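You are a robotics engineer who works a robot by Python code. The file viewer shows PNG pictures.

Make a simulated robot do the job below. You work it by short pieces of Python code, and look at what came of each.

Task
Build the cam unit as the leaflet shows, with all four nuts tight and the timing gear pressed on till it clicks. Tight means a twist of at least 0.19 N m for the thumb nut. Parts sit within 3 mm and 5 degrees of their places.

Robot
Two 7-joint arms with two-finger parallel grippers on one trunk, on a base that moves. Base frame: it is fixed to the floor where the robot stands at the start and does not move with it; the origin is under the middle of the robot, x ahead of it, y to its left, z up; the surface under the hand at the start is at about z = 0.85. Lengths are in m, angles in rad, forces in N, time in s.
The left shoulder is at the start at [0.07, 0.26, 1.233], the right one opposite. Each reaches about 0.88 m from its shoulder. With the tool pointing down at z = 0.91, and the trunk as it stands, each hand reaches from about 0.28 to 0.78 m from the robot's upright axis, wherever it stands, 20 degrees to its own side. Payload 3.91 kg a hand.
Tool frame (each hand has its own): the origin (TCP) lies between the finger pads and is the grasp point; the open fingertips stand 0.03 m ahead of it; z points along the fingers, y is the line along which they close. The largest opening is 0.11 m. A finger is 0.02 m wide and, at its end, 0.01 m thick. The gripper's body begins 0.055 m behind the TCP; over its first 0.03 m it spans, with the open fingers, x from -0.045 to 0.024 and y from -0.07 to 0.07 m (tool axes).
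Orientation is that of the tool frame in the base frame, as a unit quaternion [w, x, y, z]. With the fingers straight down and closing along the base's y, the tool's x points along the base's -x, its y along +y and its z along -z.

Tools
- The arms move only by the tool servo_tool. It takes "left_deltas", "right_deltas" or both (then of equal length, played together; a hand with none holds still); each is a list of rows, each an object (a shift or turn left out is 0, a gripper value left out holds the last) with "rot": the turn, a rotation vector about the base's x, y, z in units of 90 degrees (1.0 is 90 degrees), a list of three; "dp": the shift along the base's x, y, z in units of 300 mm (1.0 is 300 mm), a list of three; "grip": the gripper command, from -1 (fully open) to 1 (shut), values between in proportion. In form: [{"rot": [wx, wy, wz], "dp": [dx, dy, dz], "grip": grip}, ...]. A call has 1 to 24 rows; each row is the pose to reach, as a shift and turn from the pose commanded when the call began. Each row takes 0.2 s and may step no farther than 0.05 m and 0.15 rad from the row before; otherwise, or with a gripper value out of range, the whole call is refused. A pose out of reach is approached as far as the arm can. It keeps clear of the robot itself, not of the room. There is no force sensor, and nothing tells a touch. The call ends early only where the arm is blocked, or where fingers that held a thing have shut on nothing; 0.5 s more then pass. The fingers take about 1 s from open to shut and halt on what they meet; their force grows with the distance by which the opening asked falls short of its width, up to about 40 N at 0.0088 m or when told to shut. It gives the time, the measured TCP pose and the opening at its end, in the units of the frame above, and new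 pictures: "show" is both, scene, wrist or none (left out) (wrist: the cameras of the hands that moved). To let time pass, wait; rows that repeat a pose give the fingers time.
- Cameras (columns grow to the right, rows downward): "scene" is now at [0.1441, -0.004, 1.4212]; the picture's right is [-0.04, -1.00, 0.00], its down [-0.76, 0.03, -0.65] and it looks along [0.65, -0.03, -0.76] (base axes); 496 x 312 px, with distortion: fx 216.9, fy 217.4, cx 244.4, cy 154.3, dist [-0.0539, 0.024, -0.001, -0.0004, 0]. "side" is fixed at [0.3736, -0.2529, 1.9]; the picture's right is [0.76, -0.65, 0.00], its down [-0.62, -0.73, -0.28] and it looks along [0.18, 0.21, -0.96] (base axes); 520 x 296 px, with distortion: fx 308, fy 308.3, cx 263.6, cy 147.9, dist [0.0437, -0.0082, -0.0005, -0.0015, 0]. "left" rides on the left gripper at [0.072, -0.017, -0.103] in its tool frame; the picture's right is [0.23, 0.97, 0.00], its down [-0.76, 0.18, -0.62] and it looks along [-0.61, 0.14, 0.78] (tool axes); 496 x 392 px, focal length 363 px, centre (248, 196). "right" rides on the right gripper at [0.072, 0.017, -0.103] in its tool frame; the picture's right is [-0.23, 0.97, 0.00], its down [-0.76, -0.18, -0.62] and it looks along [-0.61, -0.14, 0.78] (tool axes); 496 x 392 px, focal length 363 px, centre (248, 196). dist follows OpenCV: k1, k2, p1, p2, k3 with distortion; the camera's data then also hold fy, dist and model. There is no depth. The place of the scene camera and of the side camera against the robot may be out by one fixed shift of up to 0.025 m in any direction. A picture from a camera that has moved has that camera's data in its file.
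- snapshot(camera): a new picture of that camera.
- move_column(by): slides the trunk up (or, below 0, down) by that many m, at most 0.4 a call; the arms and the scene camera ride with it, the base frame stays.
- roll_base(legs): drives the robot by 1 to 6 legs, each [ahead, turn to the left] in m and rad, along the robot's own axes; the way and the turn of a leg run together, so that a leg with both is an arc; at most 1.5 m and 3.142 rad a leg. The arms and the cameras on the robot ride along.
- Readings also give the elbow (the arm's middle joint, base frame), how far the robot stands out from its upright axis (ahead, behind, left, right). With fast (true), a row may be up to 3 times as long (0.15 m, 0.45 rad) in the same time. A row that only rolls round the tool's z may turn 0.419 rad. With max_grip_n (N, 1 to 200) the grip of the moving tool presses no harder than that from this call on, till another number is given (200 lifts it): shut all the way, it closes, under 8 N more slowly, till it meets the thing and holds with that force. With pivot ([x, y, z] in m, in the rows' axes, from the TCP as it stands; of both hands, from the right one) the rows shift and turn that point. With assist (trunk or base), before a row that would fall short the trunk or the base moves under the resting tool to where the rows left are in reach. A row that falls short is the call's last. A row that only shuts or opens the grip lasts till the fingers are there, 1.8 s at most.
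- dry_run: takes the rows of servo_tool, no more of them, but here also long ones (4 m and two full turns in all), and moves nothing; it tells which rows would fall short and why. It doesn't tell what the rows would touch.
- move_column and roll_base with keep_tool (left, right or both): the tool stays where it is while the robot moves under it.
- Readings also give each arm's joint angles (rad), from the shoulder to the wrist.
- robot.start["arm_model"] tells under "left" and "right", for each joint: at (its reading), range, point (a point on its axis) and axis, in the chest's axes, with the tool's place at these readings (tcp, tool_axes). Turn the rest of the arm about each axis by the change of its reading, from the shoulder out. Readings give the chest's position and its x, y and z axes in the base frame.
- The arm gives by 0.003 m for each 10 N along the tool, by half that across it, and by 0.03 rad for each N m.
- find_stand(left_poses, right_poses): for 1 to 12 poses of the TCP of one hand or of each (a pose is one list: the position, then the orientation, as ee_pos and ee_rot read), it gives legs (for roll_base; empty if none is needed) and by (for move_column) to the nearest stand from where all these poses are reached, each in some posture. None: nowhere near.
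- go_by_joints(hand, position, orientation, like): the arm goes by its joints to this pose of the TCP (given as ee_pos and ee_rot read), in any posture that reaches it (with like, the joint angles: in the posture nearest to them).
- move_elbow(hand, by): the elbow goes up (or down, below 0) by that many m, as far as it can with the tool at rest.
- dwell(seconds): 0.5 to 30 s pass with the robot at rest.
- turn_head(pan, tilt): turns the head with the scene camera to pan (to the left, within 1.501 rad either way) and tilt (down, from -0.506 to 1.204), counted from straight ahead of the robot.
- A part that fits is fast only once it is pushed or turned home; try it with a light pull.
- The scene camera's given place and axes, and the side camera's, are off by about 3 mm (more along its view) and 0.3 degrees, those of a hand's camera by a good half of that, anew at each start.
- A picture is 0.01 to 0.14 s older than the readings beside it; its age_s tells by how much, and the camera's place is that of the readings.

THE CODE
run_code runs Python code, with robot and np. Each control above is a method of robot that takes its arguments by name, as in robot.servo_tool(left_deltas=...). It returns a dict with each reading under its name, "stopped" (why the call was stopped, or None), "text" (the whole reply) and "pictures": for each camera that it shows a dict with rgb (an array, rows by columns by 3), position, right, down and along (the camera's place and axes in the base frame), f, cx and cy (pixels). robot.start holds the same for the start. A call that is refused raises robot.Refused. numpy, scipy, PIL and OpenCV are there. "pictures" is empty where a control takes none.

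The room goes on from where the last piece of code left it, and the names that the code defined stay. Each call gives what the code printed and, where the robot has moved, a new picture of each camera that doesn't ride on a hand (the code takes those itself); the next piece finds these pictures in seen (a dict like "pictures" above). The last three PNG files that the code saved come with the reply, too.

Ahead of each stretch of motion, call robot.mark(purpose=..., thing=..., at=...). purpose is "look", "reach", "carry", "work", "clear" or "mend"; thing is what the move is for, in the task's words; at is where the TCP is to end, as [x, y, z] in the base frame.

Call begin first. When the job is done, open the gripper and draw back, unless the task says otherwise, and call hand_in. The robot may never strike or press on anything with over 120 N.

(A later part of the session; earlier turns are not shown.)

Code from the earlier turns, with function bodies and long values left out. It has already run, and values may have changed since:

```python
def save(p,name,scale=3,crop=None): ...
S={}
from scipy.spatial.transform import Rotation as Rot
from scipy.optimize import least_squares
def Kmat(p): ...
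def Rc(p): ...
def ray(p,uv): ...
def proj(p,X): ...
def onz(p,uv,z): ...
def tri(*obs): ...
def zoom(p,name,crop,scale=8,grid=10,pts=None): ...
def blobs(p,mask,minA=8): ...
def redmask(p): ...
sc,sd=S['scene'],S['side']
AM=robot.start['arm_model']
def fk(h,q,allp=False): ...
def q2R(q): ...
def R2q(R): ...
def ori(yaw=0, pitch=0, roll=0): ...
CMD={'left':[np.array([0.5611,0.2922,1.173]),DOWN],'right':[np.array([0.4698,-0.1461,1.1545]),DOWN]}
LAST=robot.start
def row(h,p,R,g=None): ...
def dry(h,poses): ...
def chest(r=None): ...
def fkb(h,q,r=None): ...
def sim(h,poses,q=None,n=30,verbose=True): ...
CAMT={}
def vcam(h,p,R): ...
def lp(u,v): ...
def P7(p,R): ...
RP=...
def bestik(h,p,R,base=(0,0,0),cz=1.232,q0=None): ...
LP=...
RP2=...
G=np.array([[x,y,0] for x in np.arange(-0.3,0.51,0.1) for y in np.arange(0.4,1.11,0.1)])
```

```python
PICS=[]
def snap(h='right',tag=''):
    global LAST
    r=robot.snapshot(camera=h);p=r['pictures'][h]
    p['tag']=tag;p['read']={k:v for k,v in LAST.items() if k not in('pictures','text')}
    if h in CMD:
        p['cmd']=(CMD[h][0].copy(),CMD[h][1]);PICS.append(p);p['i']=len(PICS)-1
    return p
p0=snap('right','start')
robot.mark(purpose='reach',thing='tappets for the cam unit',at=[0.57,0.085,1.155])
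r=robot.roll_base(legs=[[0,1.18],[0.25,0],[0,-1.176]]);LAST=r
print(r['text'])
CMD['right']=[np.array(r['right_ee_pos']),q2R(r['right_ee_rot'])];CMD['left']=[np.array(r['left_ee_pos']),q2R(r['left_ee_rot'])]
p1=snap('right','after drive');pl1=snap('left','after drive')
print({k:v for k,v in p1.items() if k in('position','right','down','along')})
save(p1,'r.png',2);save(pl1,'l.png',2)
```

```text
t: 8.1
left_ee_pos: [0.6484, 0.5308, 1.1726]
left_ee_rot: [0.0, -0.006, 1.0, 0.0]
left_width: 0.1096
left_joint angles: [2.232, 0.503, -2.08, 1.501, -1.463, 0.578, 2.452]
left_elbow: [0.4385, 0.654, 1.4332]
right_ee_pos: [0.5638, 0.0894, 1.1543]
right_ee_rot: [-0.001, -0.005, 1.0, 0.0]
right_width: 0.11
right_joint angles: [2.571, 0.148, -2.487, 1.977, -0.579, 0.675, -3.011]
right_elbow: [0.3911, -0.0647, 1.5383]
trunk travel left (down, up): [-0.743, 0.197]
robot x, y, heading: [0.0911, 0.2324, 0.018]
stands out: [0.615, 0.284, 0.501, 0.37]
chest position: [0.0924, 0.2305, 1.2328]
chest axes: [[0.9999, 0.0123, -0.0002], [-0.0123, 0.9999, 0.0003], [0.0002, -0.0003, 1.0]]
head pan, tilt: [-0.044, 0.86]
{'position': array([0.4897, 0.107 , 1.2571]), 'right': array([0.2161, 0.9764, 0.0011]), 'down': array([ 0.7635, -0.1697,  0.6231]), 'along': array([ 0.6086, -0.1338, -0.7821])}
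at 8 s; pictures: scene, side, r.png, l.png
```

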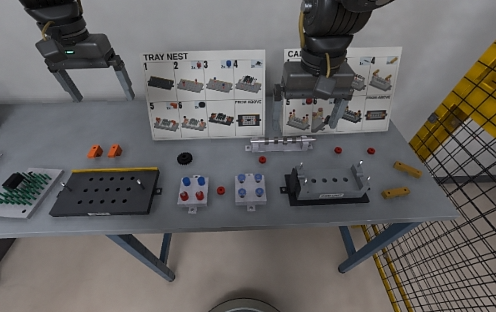

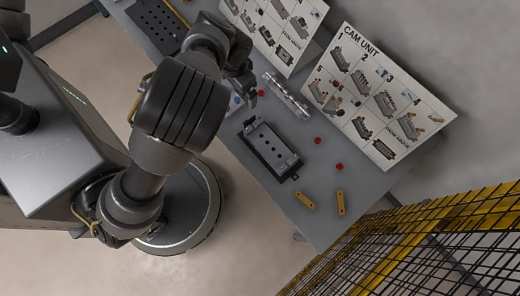

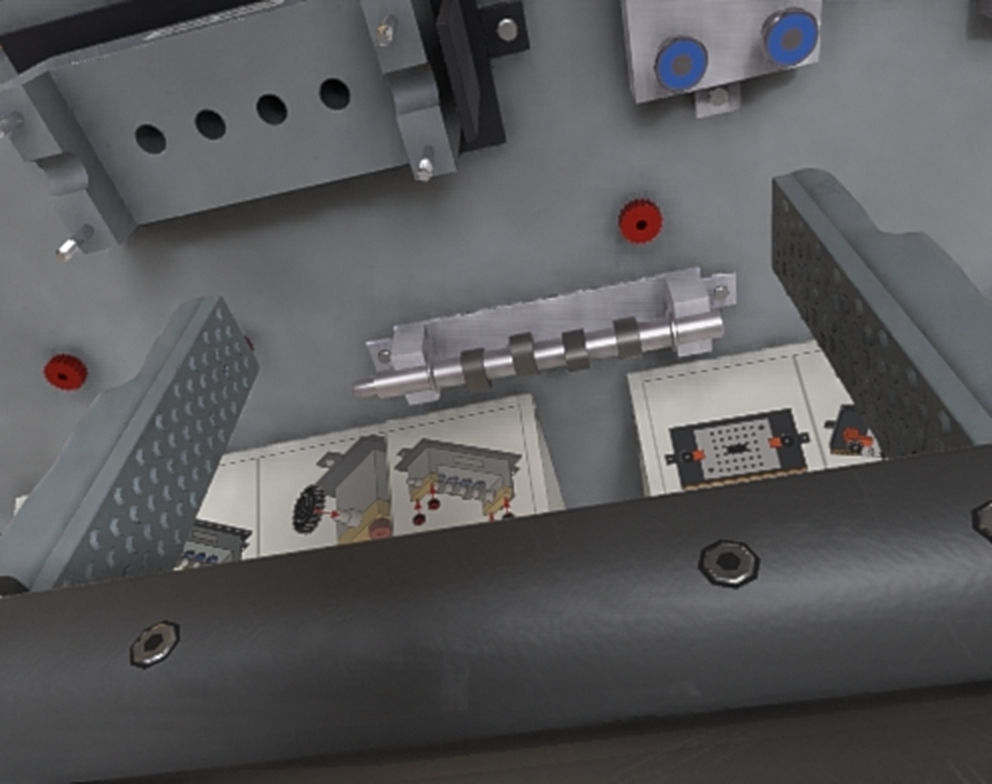

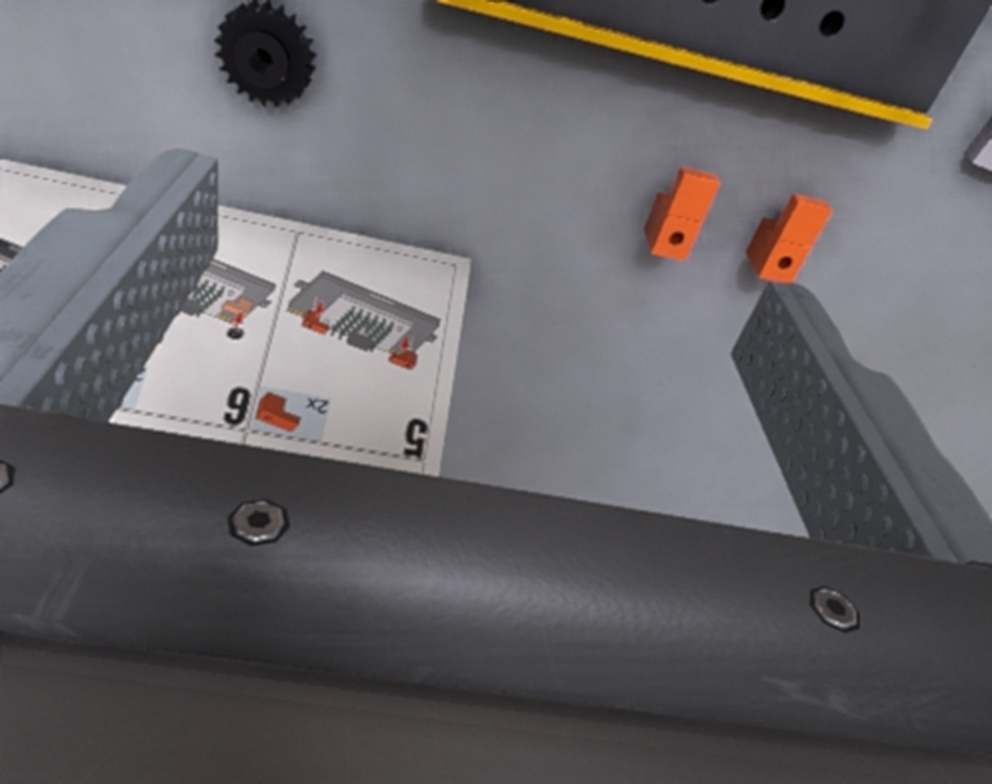

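```python
def snapavg(h,n=6,tag=''):
    p=snap(h,tag);a=p['rgb'].astype(float)
    for i in range(n-1):
        q=robot.snapshot(camera=h)['pictures'][h];a+=q['rgb']
    print('noise',np.std(q['rgb'].astype(float)-p['rgb']),q['position'],p['position']) if tag=='dbg' else None
    p['rgb']=a/n;return p
p1=snapavg('right',6,'dbg');pl1=snapavg('left',6,'dbg')
def gam(p,g=0.5): return 255*((p['rgb'] if isinstance(p,dict) else p)/255.)**g
zoom(gam(p1,0.6),None,(125,205,270,285),9,0).rotate(180).save('a.png')
zoom(p1,'b.png',(165,120,380,215),7)
zoom(gam(pl1,0.45),'c.png',(95,0,170,65),12)
```

```text
noise 1.1181757652695223 [0.4897 0.107  1.2571] [0.4897 0.107  1.2571]
noise 6.625444880576893 [0.5784 0.5116 1.2763] [0.5784 0.5116 1.2763]
at 8 s; pictures: a.png, b.png, c.png
```

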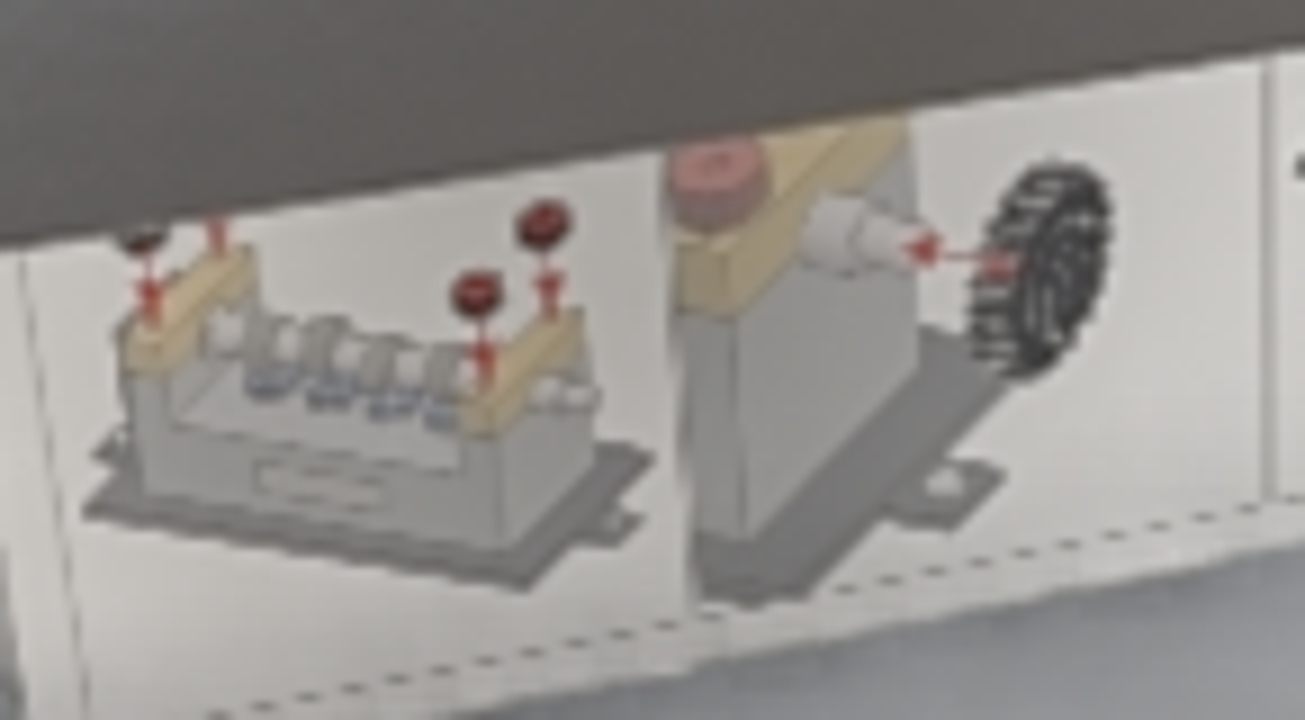

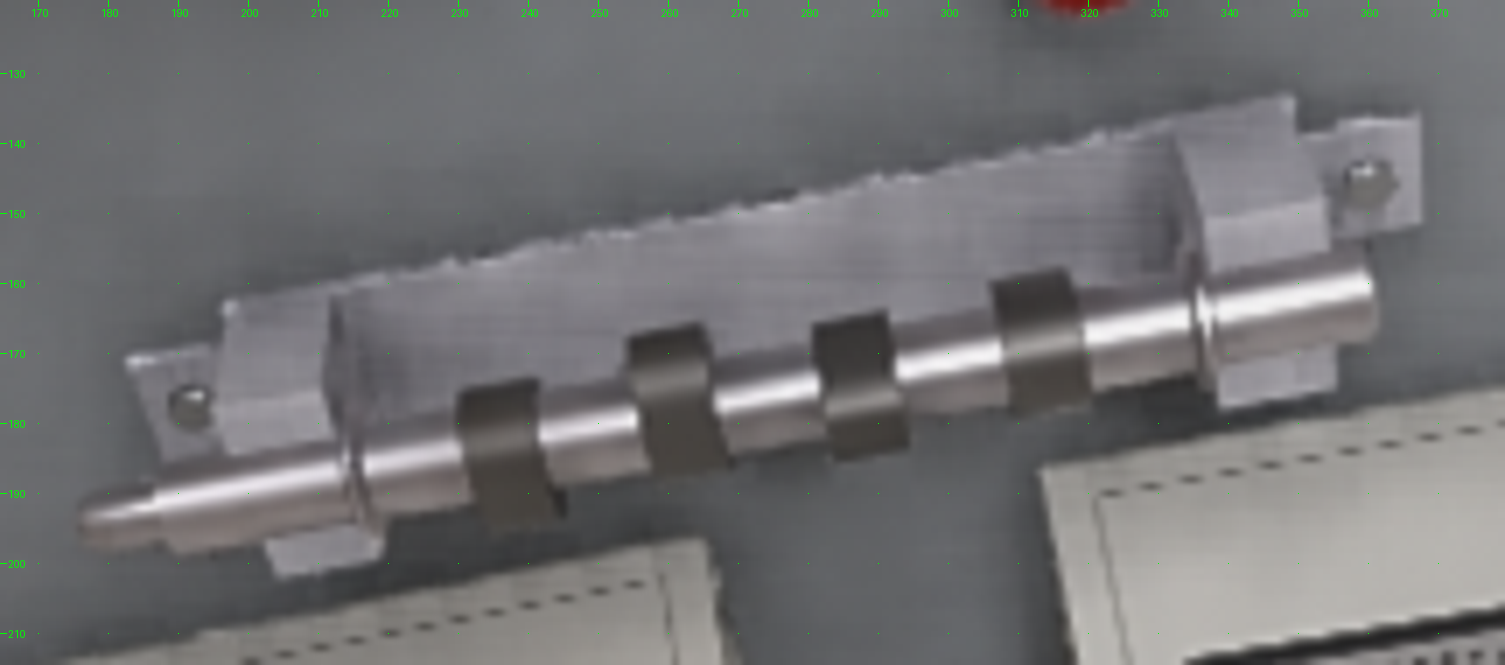

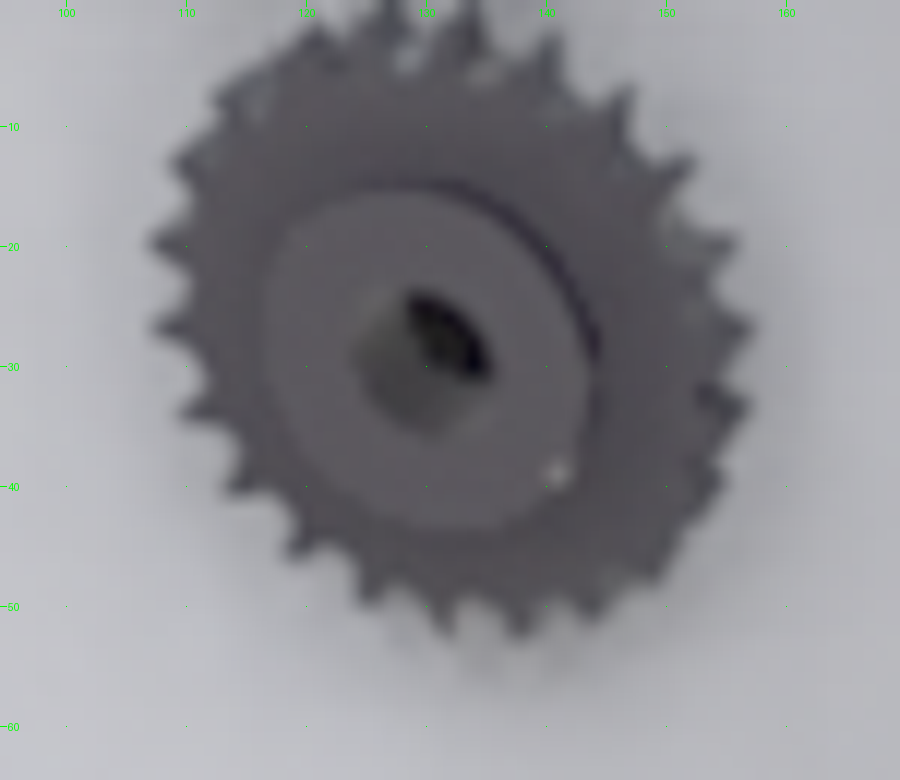

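```python
for n,a,b in [('h4',(650,213),(150,139)),('h3',(711,200),(210,124)),('h1',(842,170),(335,94)),('studFR',(592,321),(62,254)),('studFL',(966,248),(424,171))]:
    print(n,tri((p0,(a[0]/2-.25,a[1]/2-.25)),(p1,(b[0]/2-.25,b[1]/2-.25))))
sc1=seen['scene'];sd1=seen['side']
print('other stud',tri((S['left'],(458,84)),(sd,(174,35))))
zoom(sd1,'a.png',(225,105,315,195),11)
```

```text
h4 (array([ 0.5761, -0.0878,  0.8971]), [0.43, 0.43])
h3 (array([ 0.5761, -0.0557,  0.8966]), [0.68, 0.68])
h1 (array([0.5751, 0.0097, 0.8977]), [0.06, 0.06])
studFR (array([ 0.6039, -0.1283,  0.9473]), [0.41, 0.41])
studFL (array([0.6029, 0.0497, 0.9474]), [0.36, 0.36])
other stud (array([0.6034, 0.577 , 0.8293]), [3.12, 3.12])
at 8 s; pictures: a.png
```

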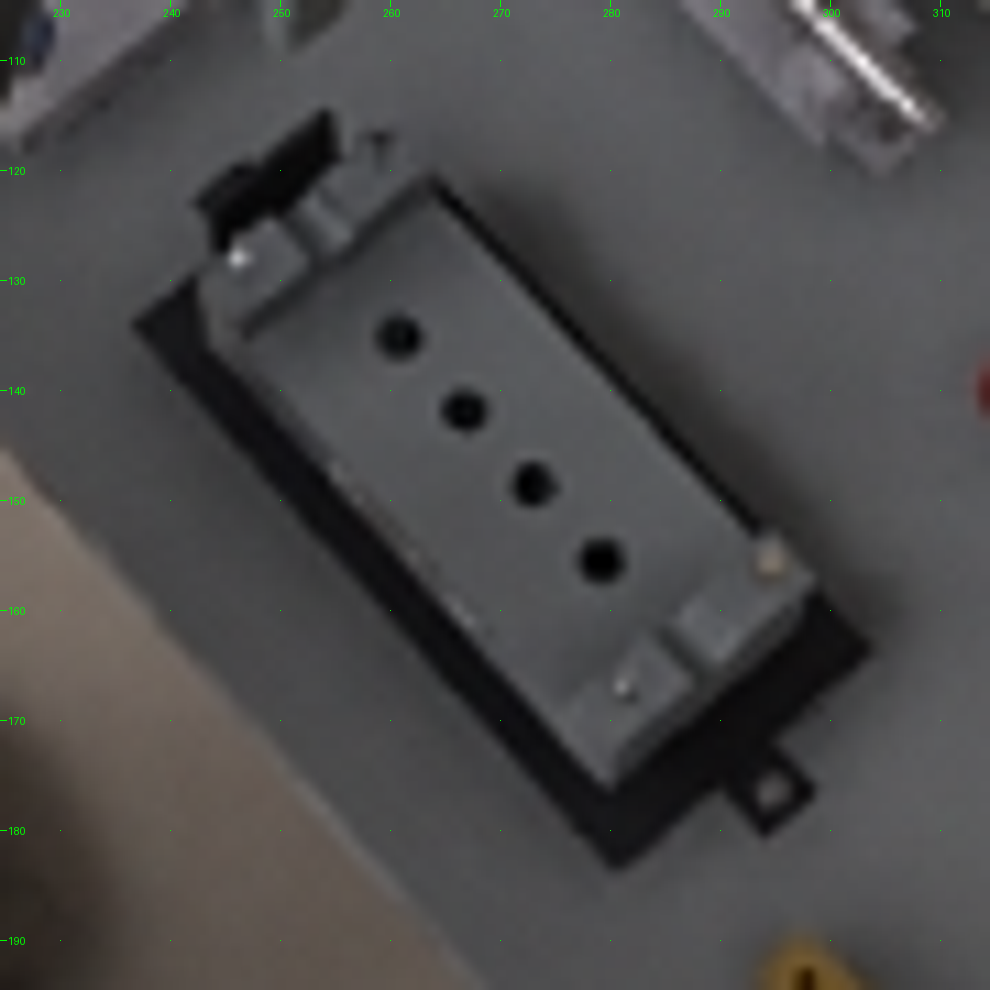

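```python
robot.mark(purpose='reach',thing='first tappet',at=[0.564,0.089,1.014])
r=robot.move_column(by=-0.14);LAST=r;print(r['text'])
CMD['right']=[np.array([0.5635,0.0900,1.0143]),ori(np.degrees(0.0122))]
p2=snapavg('right',3,'lowered');pl2=snapavg('left',6)
print({k:v for k,v in p2.items() if k in('position','right','down','along')})
save(p2,'r.png',2);save(pl2,'l.png',2)
```

```text
t: 10.5
left_ee_pos: [0.6487, 0.5293, 1.0325]
left_ee_rot: [0.0, -0.006, 1.0, 0.0]
left_width: 0.1096
left_joint angles: [2.229, 0.504, -2.077, 1.501, -1.468, 0.574, 2.45]
left_elbow: [0.4387, 0.6544, 1.2925]
right_ee_pos: [0.5628, 0.0898, 1.0135]
right_ee_rot: [-0.001, -0.005, 1.0, 0.0]
right_width: 0.11
right_joint angles: [2.569, 0.148, -2.485, 1.976, -0.581, 0.674, -3.011]
right_elbow: [0.3898, -0.0643, 1.395]
trunk travel left (down, up): [-0.603, 0.337]
robot x, y, heading: [0.0911, 0.2324, 0.018]
stands out: [0.615, 0.284, 0.502, 0.369]
chest position: [0.0915, 0.2309, 1.0931]
chest axes: [[0.9999, 0.0126, 0.0], [-0.0126, 0.9999, -0.0001], [0.0, 0.0001, 1.0]]
head pan, tilt: [-0.044, 0.86]
{'position': array([0.4904, 0.1059, 1.1189]), 'right': array([0.2159, 0.9764, 0.0012]), 'down': array([ 0.7636, -0.1696,  0.6231]), 'along': array([ 0.6086, -0.1335, -0.7822])}
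at 10 s; pictures: scene, side, r.png, l.png
```

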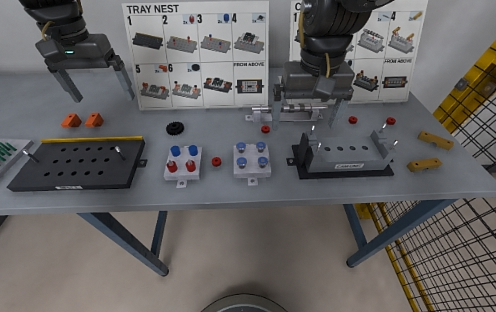

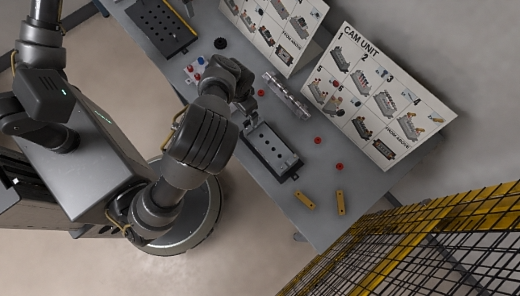

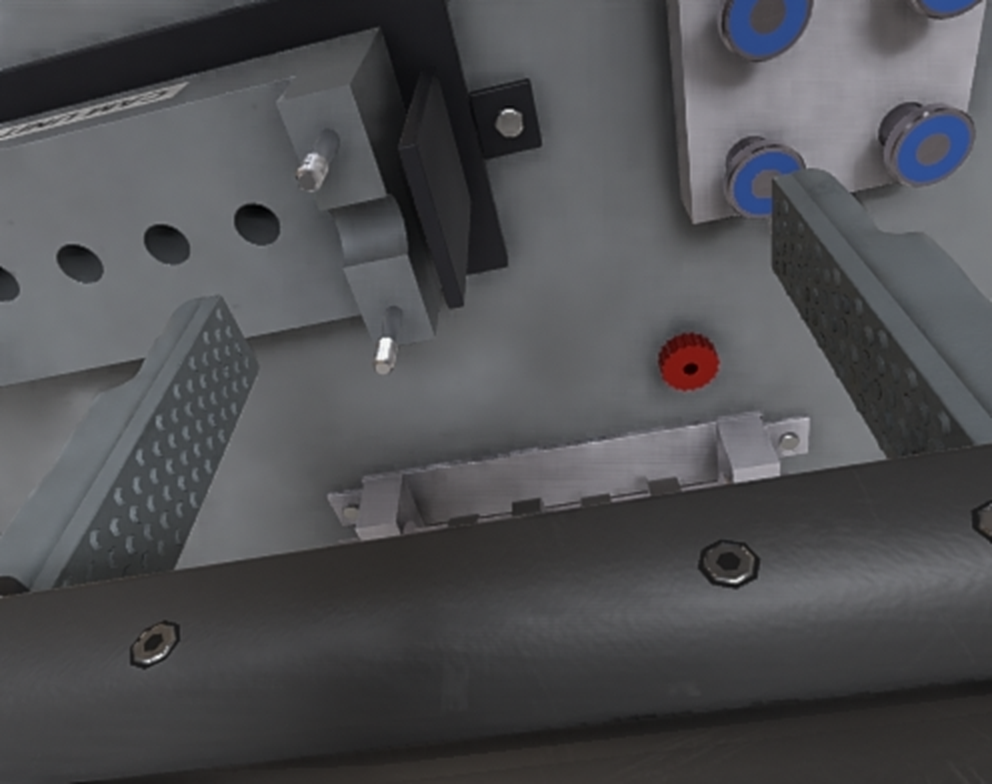

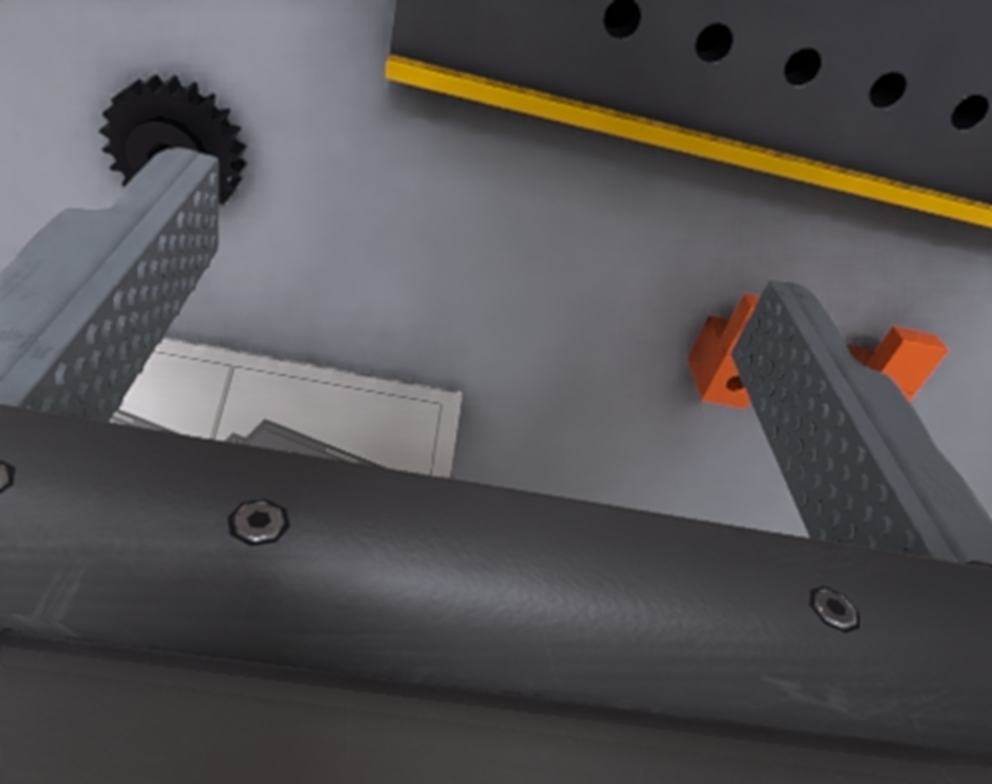

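```python
GR={'right':-1.,'left':-1.}
def W(w): return 1-2*w/0.11
LOG=[]
def plan(h,wps,v=0.035,w=0.12,blend=0.025,ease=True,nmin=1):
    P=[CMD[h][0]]+[np.array(a[0],float) for a in wps];Rs=[CMD[h][1]]
    for a in wps: Rs.append(a[1] if len(a)>1 and a[1] is not None else Rs[-1])
    L=[max(np.linalg.norm(P[i+1]-P[i])/v,(Rs[i+1]*Rs[i].inv()).magnitude()/w,1e-6) for i in range(len(wps))]
    C=np.r_[0,np.cumsum(L)]
    def at(s):
        s=min(max(s,0),C[-1]);i=min(np.searchsorted(C,s,side='right')-1,len(L)-1);f=(s-C[i])/L[i]
        return P[i]+(P[i+1]-P[i])*f,Rot.from_rotvec((Rs[i+1]*Rs[i].inv()).as_rotvec()*f)*Rs[i]
    def sm(s):
        p,R=at(s)
        for i in range(1,len(L)):
            b=min(blend/v,L[i-1]*0.5,L[i]*0.5)
            if abs(s-C[i])<b:
                t=(s-C[i]+b)/(2*b);p=(1-t)**2*at(C[i]-b)[0]+2*t*(1-t)*P[i]+t*t*at(C[i]+b)[0]
        return p,R
    n=max(int(np.ceil(C[-1]+(1.0 if ease and C[-1]>1 else 0))),nmin)
    st=np.ones(n)
    if ease and n>2: st[0]=st[-1]=0.5
    return [sm(s) for s in np.cumsum(st)/st.sum()*C[-1]]
def play(h,poses,grips=None,quiet=False,**kw):
    global LAST
    grips=grips if grips is not None else [None]*len(poses)
    for k in range(0,len(poses),24):
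        ps=poses[k:k+24];gs=grips[k:k+24]
        r=robot.servo_tool(**{h+'_deltas':[row(h,p,R,g) for (p,R),g in zip(ps,gs)]},**kw);LAST=r
        CMD[h]=[np.array(ps[-1][0]),ps[-1][1]]
        for g in gs:
            if g is not None: GR[h]=g
        LOG.append((h,CMD[h][0].copy(),CMD[h][1],{k:v for k,v in r.items() if k not in('pictures',)}))
        e=np.array(r[h+'_ee_pos'])-CMD[h][0];er=(q2R(r[h+'_ee_rot'])*CMD[h][1].inv()).as_rotvec()
        if not quiet or r['stopped']: print('t',r['t'],'cmd',CMD[h][0],'err mm',(e*1000).round(1),'mrad',(er*1000).round(0),'w',r[h+'_width'],'q',r[h+'_joint angles'],'elb',r[h+'_elbow'],'cz',r['chest position'][2])
        extra=[k for k in r if k not in robot.start]
        if r['stopped'] or extra: print('!!',r['stopped'],{k:r[k] for k in extra})
        if r['stopped']: raise RuntimeError('stopped')
    return r
def go(wps,g=None,h='right',v=0.035,w=0.12,blend=0.025,gspan=(0,0.7),nmin=1,quiet=False,**kw):
    ps=plan(h,wps,v,w,blend,nmin=nmin);n=len(ps)
    gs=None if g is None else [GR[h]+(g-GR[h])*float(np.clip(((i+1)/n-gspan[0])/(gspan[1]-gspan[0]),0,1)) for i in range(n)]
    return play(h,ps,gs,quiet=quiet,**kw)
def grip(g,h='right',**kw): return play(h,[tuple(CMD[h])],[g],**kw)
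print(onz(p2,(383,7),0.887),onz(p2,(466,73),0.887),tri((p2,(466,73)),(p1,(396,19))))
print(dry('right',[([0.555,0.175,0.965],ori(-90))]))
robot.mark(purpose='reach',thing='first tappet',at=[0.555,0.175,0.965])
go([([0.556,0.16,1.0],ori(-70)),([0.555,0.175,0.965],ori(-90))],g=W(0.038))
p3=snapavg('right',3,'hover t1');save(p3,'r.png',2)
```

```text
[0.5515 0.1725 0.887 ] [0.6024 0.2251 0.887 ] (array([0.5995, 0.2231, 0.8919]), [0.83, 0.83])
every row is in reach
t 13.9 cmd [0.555 0.175 0.965] err mm [ 0.2  1.4 -0.5] mrad [-1.  1. -3.] w 0.0379 q [2.283, 0.096, -2.112, 1.901, -0.909, 0.532, -1.339] elb [0.4608, -0.032, 1.3294] cz 1.093
!! None {"right joints allow a turn about the tool's z of": [4.363, -1.745]}
at 14 s; pictures: scene, side, r.png
```

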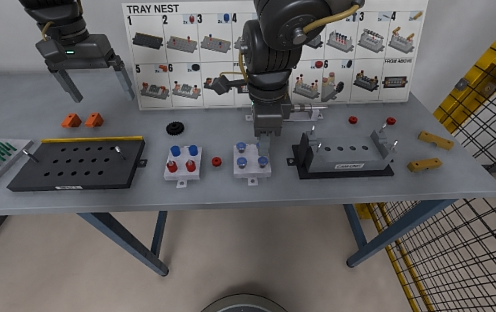

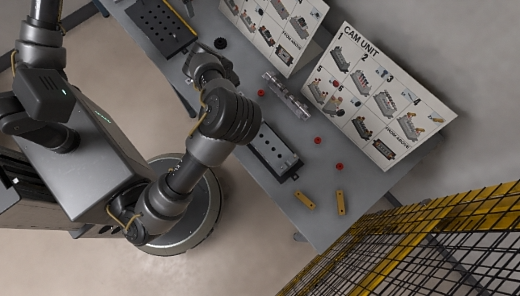

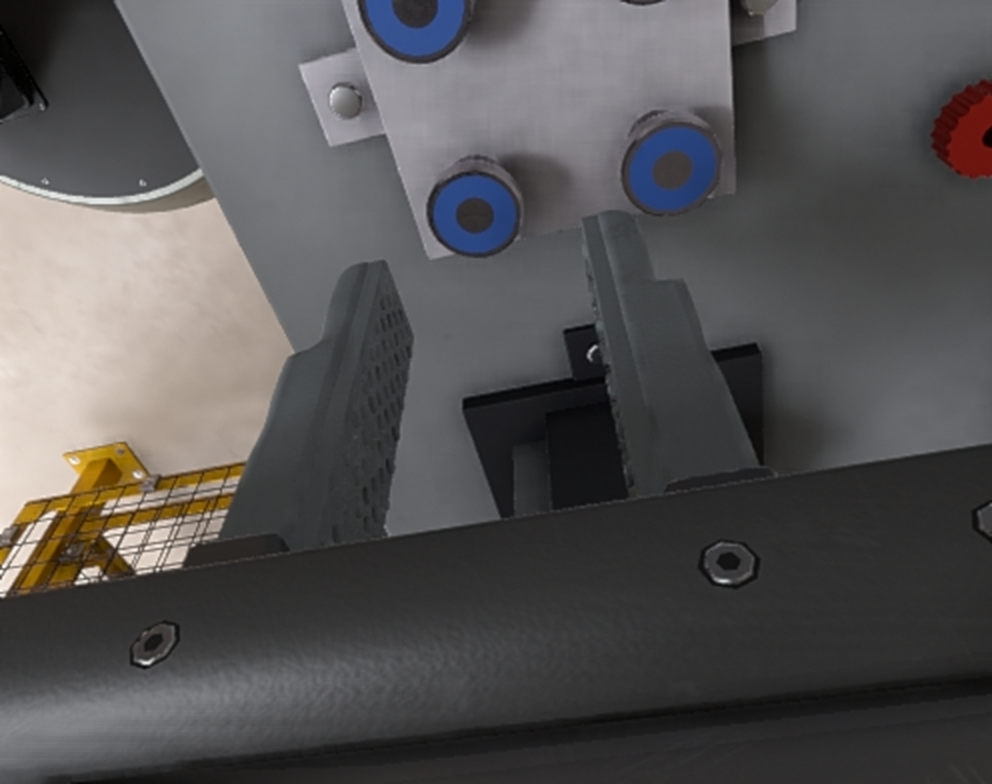

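```python
from scipy.ndimage import map_coordinates, gaussian_filter1d
def gray(p): return p['rgb'].astype(float).mean(2)
def blue(p): a=p['rgb'].astype(float); return a[...,2]-a[...,0]
def red(p): a=p['rgb'].astype(float); return a[...,0]-a[...,1]
def basis(n):
    n=np.array(n,float);n/=np.linalg.norm(n);a=np.array([1.,0,0]) if abs(n[0])<0.9 else np.array([0,1.,0])
    a=a-n*(a@n);a/=np.linalg.norm(a);return a,np.cross(n,a),n
def onplane(p,uv,c,n):
    o,d=ray(p,uv);return o+d*((np.array(c)-o)@n)/(d@n)
def fitcirc(p,c,r,img,sign,n=(0,0,1),rng=(6,3,2),ang=(0,360),fixr=False,N=48,thr=0.4):
    # sign +1: brighter outside
    a,b,n=basis(n);c=np.array(c,float)
    for R_ in rng:
        th=np.radians(np.linspace(ang[0],ang[1],N,endpoint=False))
        D=np.outer(np.cos(th),a)+np.outer(np.sin(th),b)
        uv=proj(p,c+r*D);T=proj(p,c+r*D+1e-4*np.cross(n,D))-uv;nn=np.c_[T[:,1],-T[:,0]];nn/=np.linalg.norm(nn,axis=1)[:,None]
        nn*=np.sign(((uv-proj(p,c))*nn).sum(1))[:,None]
        s=np.arange(-R_-1,R_+1.01,0.1);E=[];G=[]
        for u,m in zip(uv,nn):
            q=u+np.outer(s,m)
            if q.min()<0 or q[:,0].max()>img.shape[1]-1 or q[:,1].max()>img.shape[0]-1: continue
            g=sign*gaussian_filter1d(map_coordinates(img,[q[:,1],q[:,0]],order=1),6,order=1)
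            k=np.argmax(g[10:-10])+10;E.append(q[k]);G.append(g[k])
        if len(E)<8: return None
        G=np.array(G);E=np.array(E)[G>thr*np.percentile(G,75)]
        if len(E)<8: return None
        X=np.array([onplane(p,e,c,n)-c for e in E]);X=np.c_[X@a,X@b]*1000
        px=np.linalg.norm(c-p['position'])/p['f']*1000
        f=lambda v:np.linalg.norm(X-v[:2],axis=1)-(r*1000 if fixr else v[2])
        s_=least_squares(f,[0,0,r*1000],loss='cauchy',f_scale=0.3*px)
        c=c+(a*s_.x[0]+b*s_.x[1])/1000
        if not fixr: r=s_.x[2]/1000
    return dict(c=c,r=r,uv=proj(p,c),ang=r/np.linalg.norm(c-p['position']),E=E,res=np.median(np.abs(s_.fun))/px,n=int((np.abs(s_.fun)<0.5*px).sum()))
def tpic(p):
    # the picture's camera in the tool frame (nominal mount)
    return dict(vcam('right',[0,0,0],Rot.identity()),rgb=p['rgb'])
def fingerpts(w): return np.array([[sx*0.01,sy*w/2,z] for sx in(-1,1) for sy in(-1,1) for z in (0.03,0.02,0.0)])
A=zoom(gam(p3,.7),None,(150,90,350,200),7,pts=proj(tpic(p3),fingerpts(0.0379)));A.save('a.png')
zoom(gam(p1,.7),'b.png',(70,135,150,215),10,pts=proj(tpic(p3),fingerpts(0.11)))
zoom(gam(p1,.7),'c.png',(365,70,445,150),10,pts=proj(tpic(p3),fingerpts(0.11)))
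```

```text
at 14 s; pictures: a.png, b.png, c.png
```

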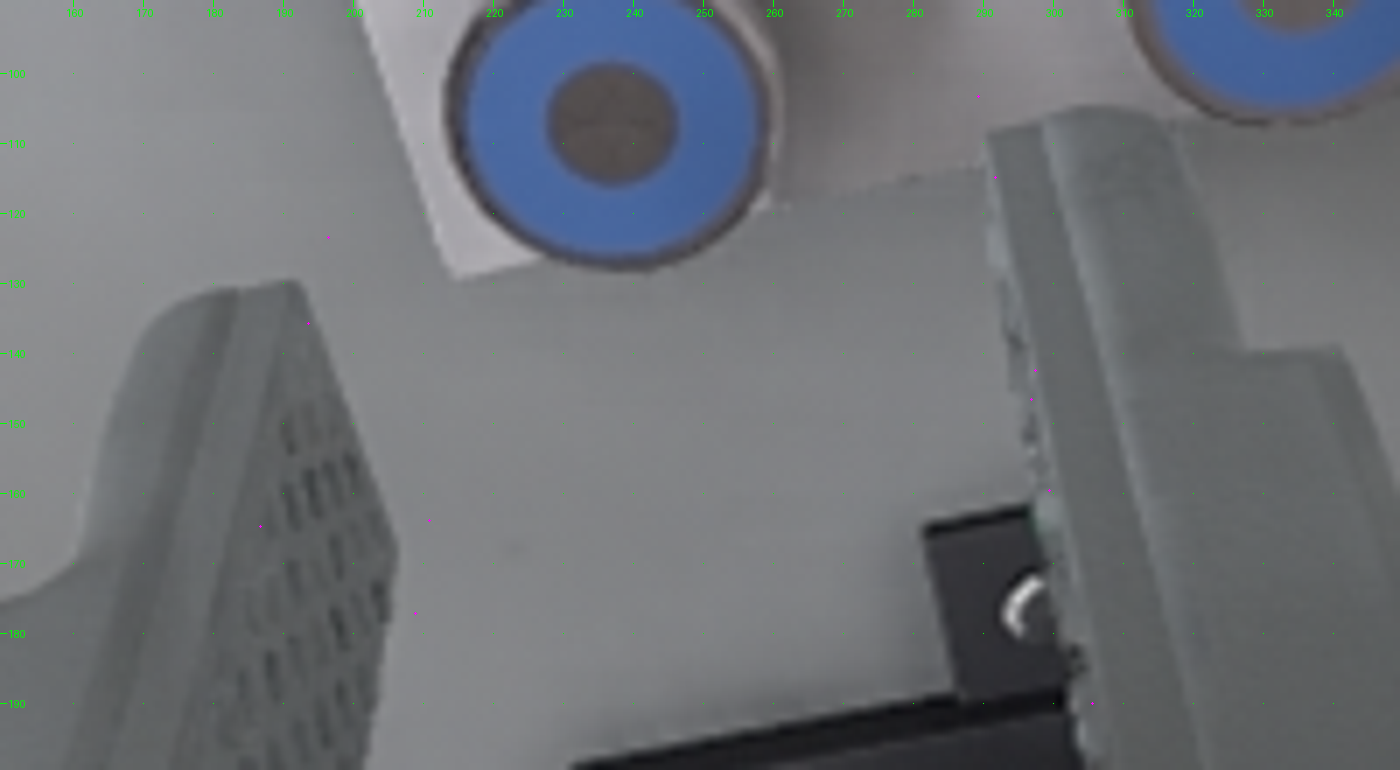

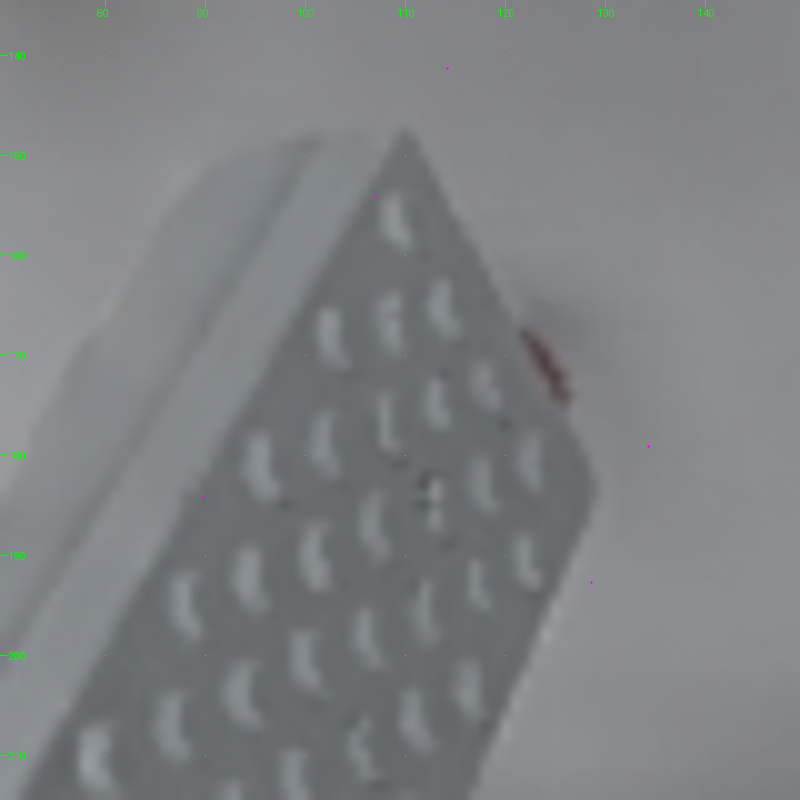

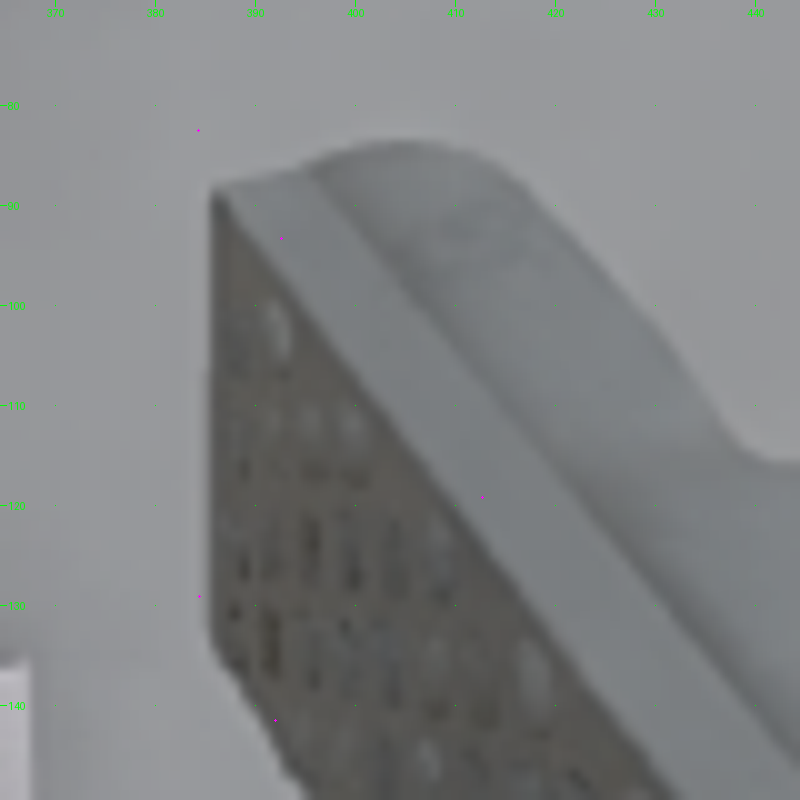

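```python
FO=[((1,-1,0.11),(110,147.2)),((-1,-1,0.11),(129.4,183.3)),((1,1,0.11),(385.4,88.2)),((-1,1,0.11),(385.3,133.3)),((1,-1,0.0379),(191.9,129.3)),((-1,-1,0.0379),(206.4,168)),((1,1,0.0379),(290.2,108.3))]
T0=tpic(p3)
def f(v): return np.concatenate([proj(T0,np.array([a[0]*v[3],a[1]*(a[2]*500+v[4]),30])/1000+v[:3]/1000)-b for a,b in FO])
s=least_squares(f,[0,0,0,10,0]);print(s.x,s.fun)
print(CAMT['right'])
for p in (p0,p1,p2,p3):
    R=q2R(p['read']['right_ee_rot']);Rcam=Rot.from_matrix(Rc(p)@CAMT['right'][1].T)
    print(R.inv().apply(p['position']-p['read']['right_ee_pos']),(R.inv()*Rcam).as_rotvec(),fkb('right',p['read']['right_joint angles'],p['read'])[0]-p['read']['right_ee_pos'])
LM={'h1':[0.5751,0.0097,0.8975],'h2':[0.5755,-0.023,0.8975],'h3':[0.576,-0.0555,0.8975],'h4':[0.576,-0.088,0.8975],
 't1':[0.551,0.173,0.89],'t2':[0.601,0.173,0.89],'t3':[0.551,0.223,0.89],'t4':[0.601,0.223,0.89]}
for p in (p0,p1,p2,p3):
    for k,c in LM.items():
        uv=proj(p,c)
        if not(0<uv[0]<496 and 0<uv[1]<200): continue
        o=fitcirc(p,c,0.0075,gray(p),1) if k[0]=='h' else fitcirc(p,c,0.0105,blue(p),-1,rng=(8,4,2))
        if o: print(p['i'],k,o['c'],round(o['r']*1000,2),o['uv'],round(o['res'],2),o['n'])
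```

```text
[-1.1649 -1.1408 -1.5009  9.6983  1.0783] [-0.0481  0.0347  0.3264  0.1889 -0.0254 -0.3293  0.0343 -0.5199  0.0381  0.2636 -0.1349  0.3048 -0.1597  0.1188]
(array([ 0.072,  0.017, -0.103]), array([[-0.2288, -0.7611, -0.607 ],
       [ 0.9735, -0.179 , -0.1425],
       [-0.0002, -0.6235,  0.7818]]))
[ 0.0734  0.0164 -0.1026] [-0.002  0.     0.   ] [ 0.     -0.0007 -0.0017]
[ 0.0741  0.0183 -0.1027] [-0.001  -0.0017 -0.003 ] [ 0.0003  0.0011 -0.0001]
[ 0.0724  0.0168 -0.1053] [-0.0011 -0.0017 -0.0033] [0.0008 0.0016 0.0008]
[ 0.0705  0.016  -0.1027] [ 0.0029  0.0007 -0.0015] [-0.0005 -0.0007  0.0004]
0 h1 [0.5762 0.0089 0.8975] 7.11 [419.9275  85.7916] 0.06 32
0 h2 [ 0.5764 -0.0232  0.8975] 7.47 [387.5853  92.8219] 0.09 28
0 h3 [ 0.5768 -0.0557  0.8975] 7.19 [355.6265 100.0075] 0.09 48
0 h4 [ 0.5769 -0.088   0.8975] 7.2 [324.7668 106.699 ] 0.09 48
3 h1 [0.5751 0.0093 0.8975] 7.2 [166.9358  46.7779] 0.08 48
3 h2 [ 0.5752 -0.0229  0.8975] 7.18 [135.4305  54.436 ] 0.08 48
3 h3 [ 0.5755 -0.0551  0.8975] 7.19 [104.7798  61.9916] 0.01 48
3 h4 [ 0.5757 -0.0872  0.8975] 7.26 [74.8779 69.2738] 0.08 48
3 t2 [0.5999 0.173  0.89  ] 10.51 [340.402  32.122] 0.01 48
3 t4 [0.5995 0.2237 0.89  ] 10.55 [395.3666  19.2453] 0.01 48
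5 h1 [0.5766 0.0064 0.8975] 7.41 [128.1906 111.9673] 0.09 48
5 h2 [ 0.5768 -0.0261  0.8975] 7.44 [ 83.0892 121.9736] 0.08 48
5 h3 [ 0.577  -0.0586  0.8975] 7.44 [ 39.6337 131.6274] 0.09 48
5 h4 [ 0.5772 -0.0911  0.8975] 7.4 [ -2.2211 140.8912] 0.08 19
5 t1 [0.5507 0.1719 0.89  ] 10.74 [383.3772   6.8988] 0.01 28
5 t2 [0.6022 0.1722 0.89  ] 10.65 [383.046   91.5656] 0.05 36
5 t4 [0.6019 0.2237 0.89  ] 10.69 [466.1102  74.2807] 0.0 48
7 t1 [0.5462 0.1683 0.89  ] 10.75 [236.8971 107.3331] 0.02 48
7 t2 [0.5975 0.1688 0.89  ] 10.67 [335.6899  84.7388] 0.02 48
at 14 s; pictures: none, as the robot has not moved
```

```python
OBS={}   # (pic index, landmark) -> (uv, angular radius or None, sigma px)
def addc(p,k,o,sig=0.2,size=True): OBS[(p['i'],k)]=(np.array(o['uv']),o['ang'] if size else None,sig)
def addp(p,k,uv,sig=0.6):
    OBS[(p['i'],k)]=(np.array(uv,float),None,sig)
for p,ks in ((p0,'h3 h4'),(p1,'h1 h2 h3 h4 t2 t4'),(p2,'h1 h2 h3 t1 t2 t4'),(p3,'t1 t2 t3')):
    for k in ks.split():
        c=LM[k]
        o=fitcirc(p,c,0.0075,gray(p),1) if k[0]=='h' else fitcirc(p,np.array(c)+[-.002,0,.004],0.0105,blue(p),-1,rng=(9,5,3,2))
        addc(p,k,o,0.2 if o['n']>40 else 0.4)
        if k=='t3':print(o['c'],o['r'],o['n'])
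TN,MN=CAMT['right']
CAL=dict(dt=np.zeros(3),dr=np.zeros(3),off=np.zeros(3),tip=0.03)
RAD={'h':0.007,'t':0.0104}
def cls(k): return k.rstrip('0123456789')
def toolgiven(p):
    R=Rot.from_matrix(Rc(p)@MN.T);return np.array(p['position'])-R.apply(TN),R
def camfrom(pos,R,dt=None,dr=None):
    dt=CAL['dt'] if dt is None else dt;dr=CAL['dr'] if dr is None else dr
    M=(R*Rot.from_rotvec(dr)).as_matrix()@MN
    return dict(position=np.array(pos)+R.apply(TN+dt),right=M[:,0],down=M[:,1],along=M[:,2],f=363.1,cx=247.5,cy=195.5,M=M)
def pj(c,X):
    v=(X-c['position'])@c['M'];return np.array([247.5,195.5])+363.1*v[:2]/v[2]
POSE={};NOCMD={0,3}
def BA(verbose=True):
    ids=sorted({i for i,k in OBS});ks=sorted({k for i,k in OBS});rs=sorted({cls(k) for (i,k),o in OBS.items() if o[1]})
    G={i:toolgiven(PICS[i]) for i in ids};n0=12;n1=n0+6*len(ids);n2=n1+3*len(ks)
    def f(x,ret=False):
        dt,dr,off=x[:3]/1000,x[3:6]/1000,x[6:9]/1000
        res=[x[:3]/2,x[3:6]/3.5,x[6:9]/1.5,[(x[9]-30)/2]]
        c=camfrom(np.zeros(3),Rot.identity(),dt,dr)
        for a,b in FO: res.append((pj(c,np.array([a[0]*x[10],a[1]*(a[2]*500+x[11]),x[9]])/1000)-b)/0.5)
        C={};PP={}
        for j,i in enumerate(ids):
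            v=x[n0+6*j:n0+6*j+6];pos=G[i][0]+v[:3]/1000;R=Rot.from_rotvec(v[3:]/1000)*G[i][1];p=PICS[i]
            k=3 if i==0 else 1
            res+=[v[:3]/0.8/k,v[3:]/0.8/k,(pos-p['read']['right_ee_pos'])*1000/0.8/k]
            if i not in NOCMD: res.append((pos-p['cmd'][0]-off)*1000/0.6)
            C[i]=camfrom(pos,R,dt,dr);PP[i]=(pos,R)
        X={k:x[n1+3*j:n1+3*j+3]/1000 for j,k in enumerate(ks)};Rr={k:x[n2+j]/1000 for j,k in enumerate(rs)};E={}
        for (i,k),(uv,an,sg) in OBS.items():
            e=pj(C[i],X[k])-uv
            if an: e=np.r_[e,(Rr[cls(k)]/np.linalg.norm(X[k]-C[i]['position'])-an)*363]
            res.append(e/sg);E[(i,k)]=e
        if ret: return PP,X,Rr,E
        return np.concatenate(res)
    x0=np.r_[CAL['dt']*1000,CAL['dr']*1000,CAL['off']*1000,30,9.7,1,np.zeros(6*len(ids)),np.concatenate([np.array(LM[k])*1000 for k in ks]),[RAD.get(k,0.005)*1000 for k in rs]]
    s=least_squares(f,x0,method='lm');x=s.x;PP,X,Rr,E=f(x,True)
    sg=np.sqrt(np.diag(np.linalg.pinv(s.jac.T@s.jac)))
    CAL.update(dt=x[:3]/1000,dr=x[3:6]/1000,off=x[6:9]/1000,tip=x[9]/1000);LM.update(X);RAD.update(Rr);POSE.update(PP)
    print('chi2',round(2*s.cost,1),'dof',len(s.fun)-len(x),'cal',x[:12].round(2),'+-',sg[:12].round(2),{k:round(v*1000,2) for k,v in Rr.items()})
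    if verbose:
        for j,k in enumerate(ks): print(k,(X[k]*1000).round(1),sg[n1+3*j:n1+3*j+3].round(2))
        for i in ids[-6:]: print(i,PICS[i]['tag'],'pos-cmd',((PP[i][0]-PICS[i]['cmd'][0])*1000).round(2),'rot-cmd',((PP[i][1]*PICS[i]['cmd'][1].inv()).as_rotvec()*1000).round(1))
    for k,e in E.items():
        if np.abs(e).max()>2.5*OBS[k][2]: print('  big',k,e)
def tpose(p):
    if p['i'] in POSE: return POSE[p['i']]
    g,R=toolgiven(p);return (g+p['read']['right_ee_pos']+1.8*(p['cmd'][0]+CAL['off']))/3.8,R
def cc(p): return dict(camfrom(*tpose(p)),rgb=p['rgb'],i=p['i'])
def tc(p): return dict(camfrom(np.zeros(3),Rot.identity()),rgb=p['rgb'],i=p['i'])
BA()
sc2=snapavg('scene',6)
zoom(gam(sc2,.8),'a.png',(225,130,285,190),14);zoom(gam(p2,.8),'b.png',(335,30,496,120),8)
```

```text
[0.5464 0.2201 0.894 ] 0.010519374536753863 25
chi2 20.5 dof 55 cal [ 1.22  1.06  0.87  1.37  0.75 -1.21 -0.5   0.42 -0.16 29.14  9.7   1.03] +- [0.49 0.42 1.44 2.29 2.53 1.77 0.52 0.52 0.53 1.44 0.1  0.18] {'h': np.float64(7.24), 't': np.float64(10.46)}
h1 [574.6   9.5 899. ] [0.72 0.81 2.23]
h2 [574.8 -22.5 899. ] [0.72 0.95 2.17]
h3 [575.2 -54.6 898.9] [0.7  1.01 2.03]
h4 [575.4 -86.7 898.8] [0.76 1.1  2.11]
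t1 [548.4 171.6 893.4] [0.43 0.46 1.69]
t2 [598.5 172.1 893.3] [0.45 0.46 1.73]
t3 [548.1 221.9 894.6] [0.68 0.73 3.7 ]
t4 [598.  222.1 893.7] [0.71 0.75 2.14]
0 start pos-cmd [-0.76  0.08  0.4 ] rot-cmd [0.1 0.1 0.1]
3 dbg pos-cmd [-1.    0.41 -0.02] rot-cmd [ 0.8 -1.7  2.8]
5 lowered pos-cmd [-0.55  0.36  0.07] rot-cmd [1.2 0.3 1.3]
7 hover t1 pos-cmd [-0.53  0.54 -0.41] rot-cmd [-0.7  4.3 -1.3]
at 14 s; pictures: a.png, b.png
```

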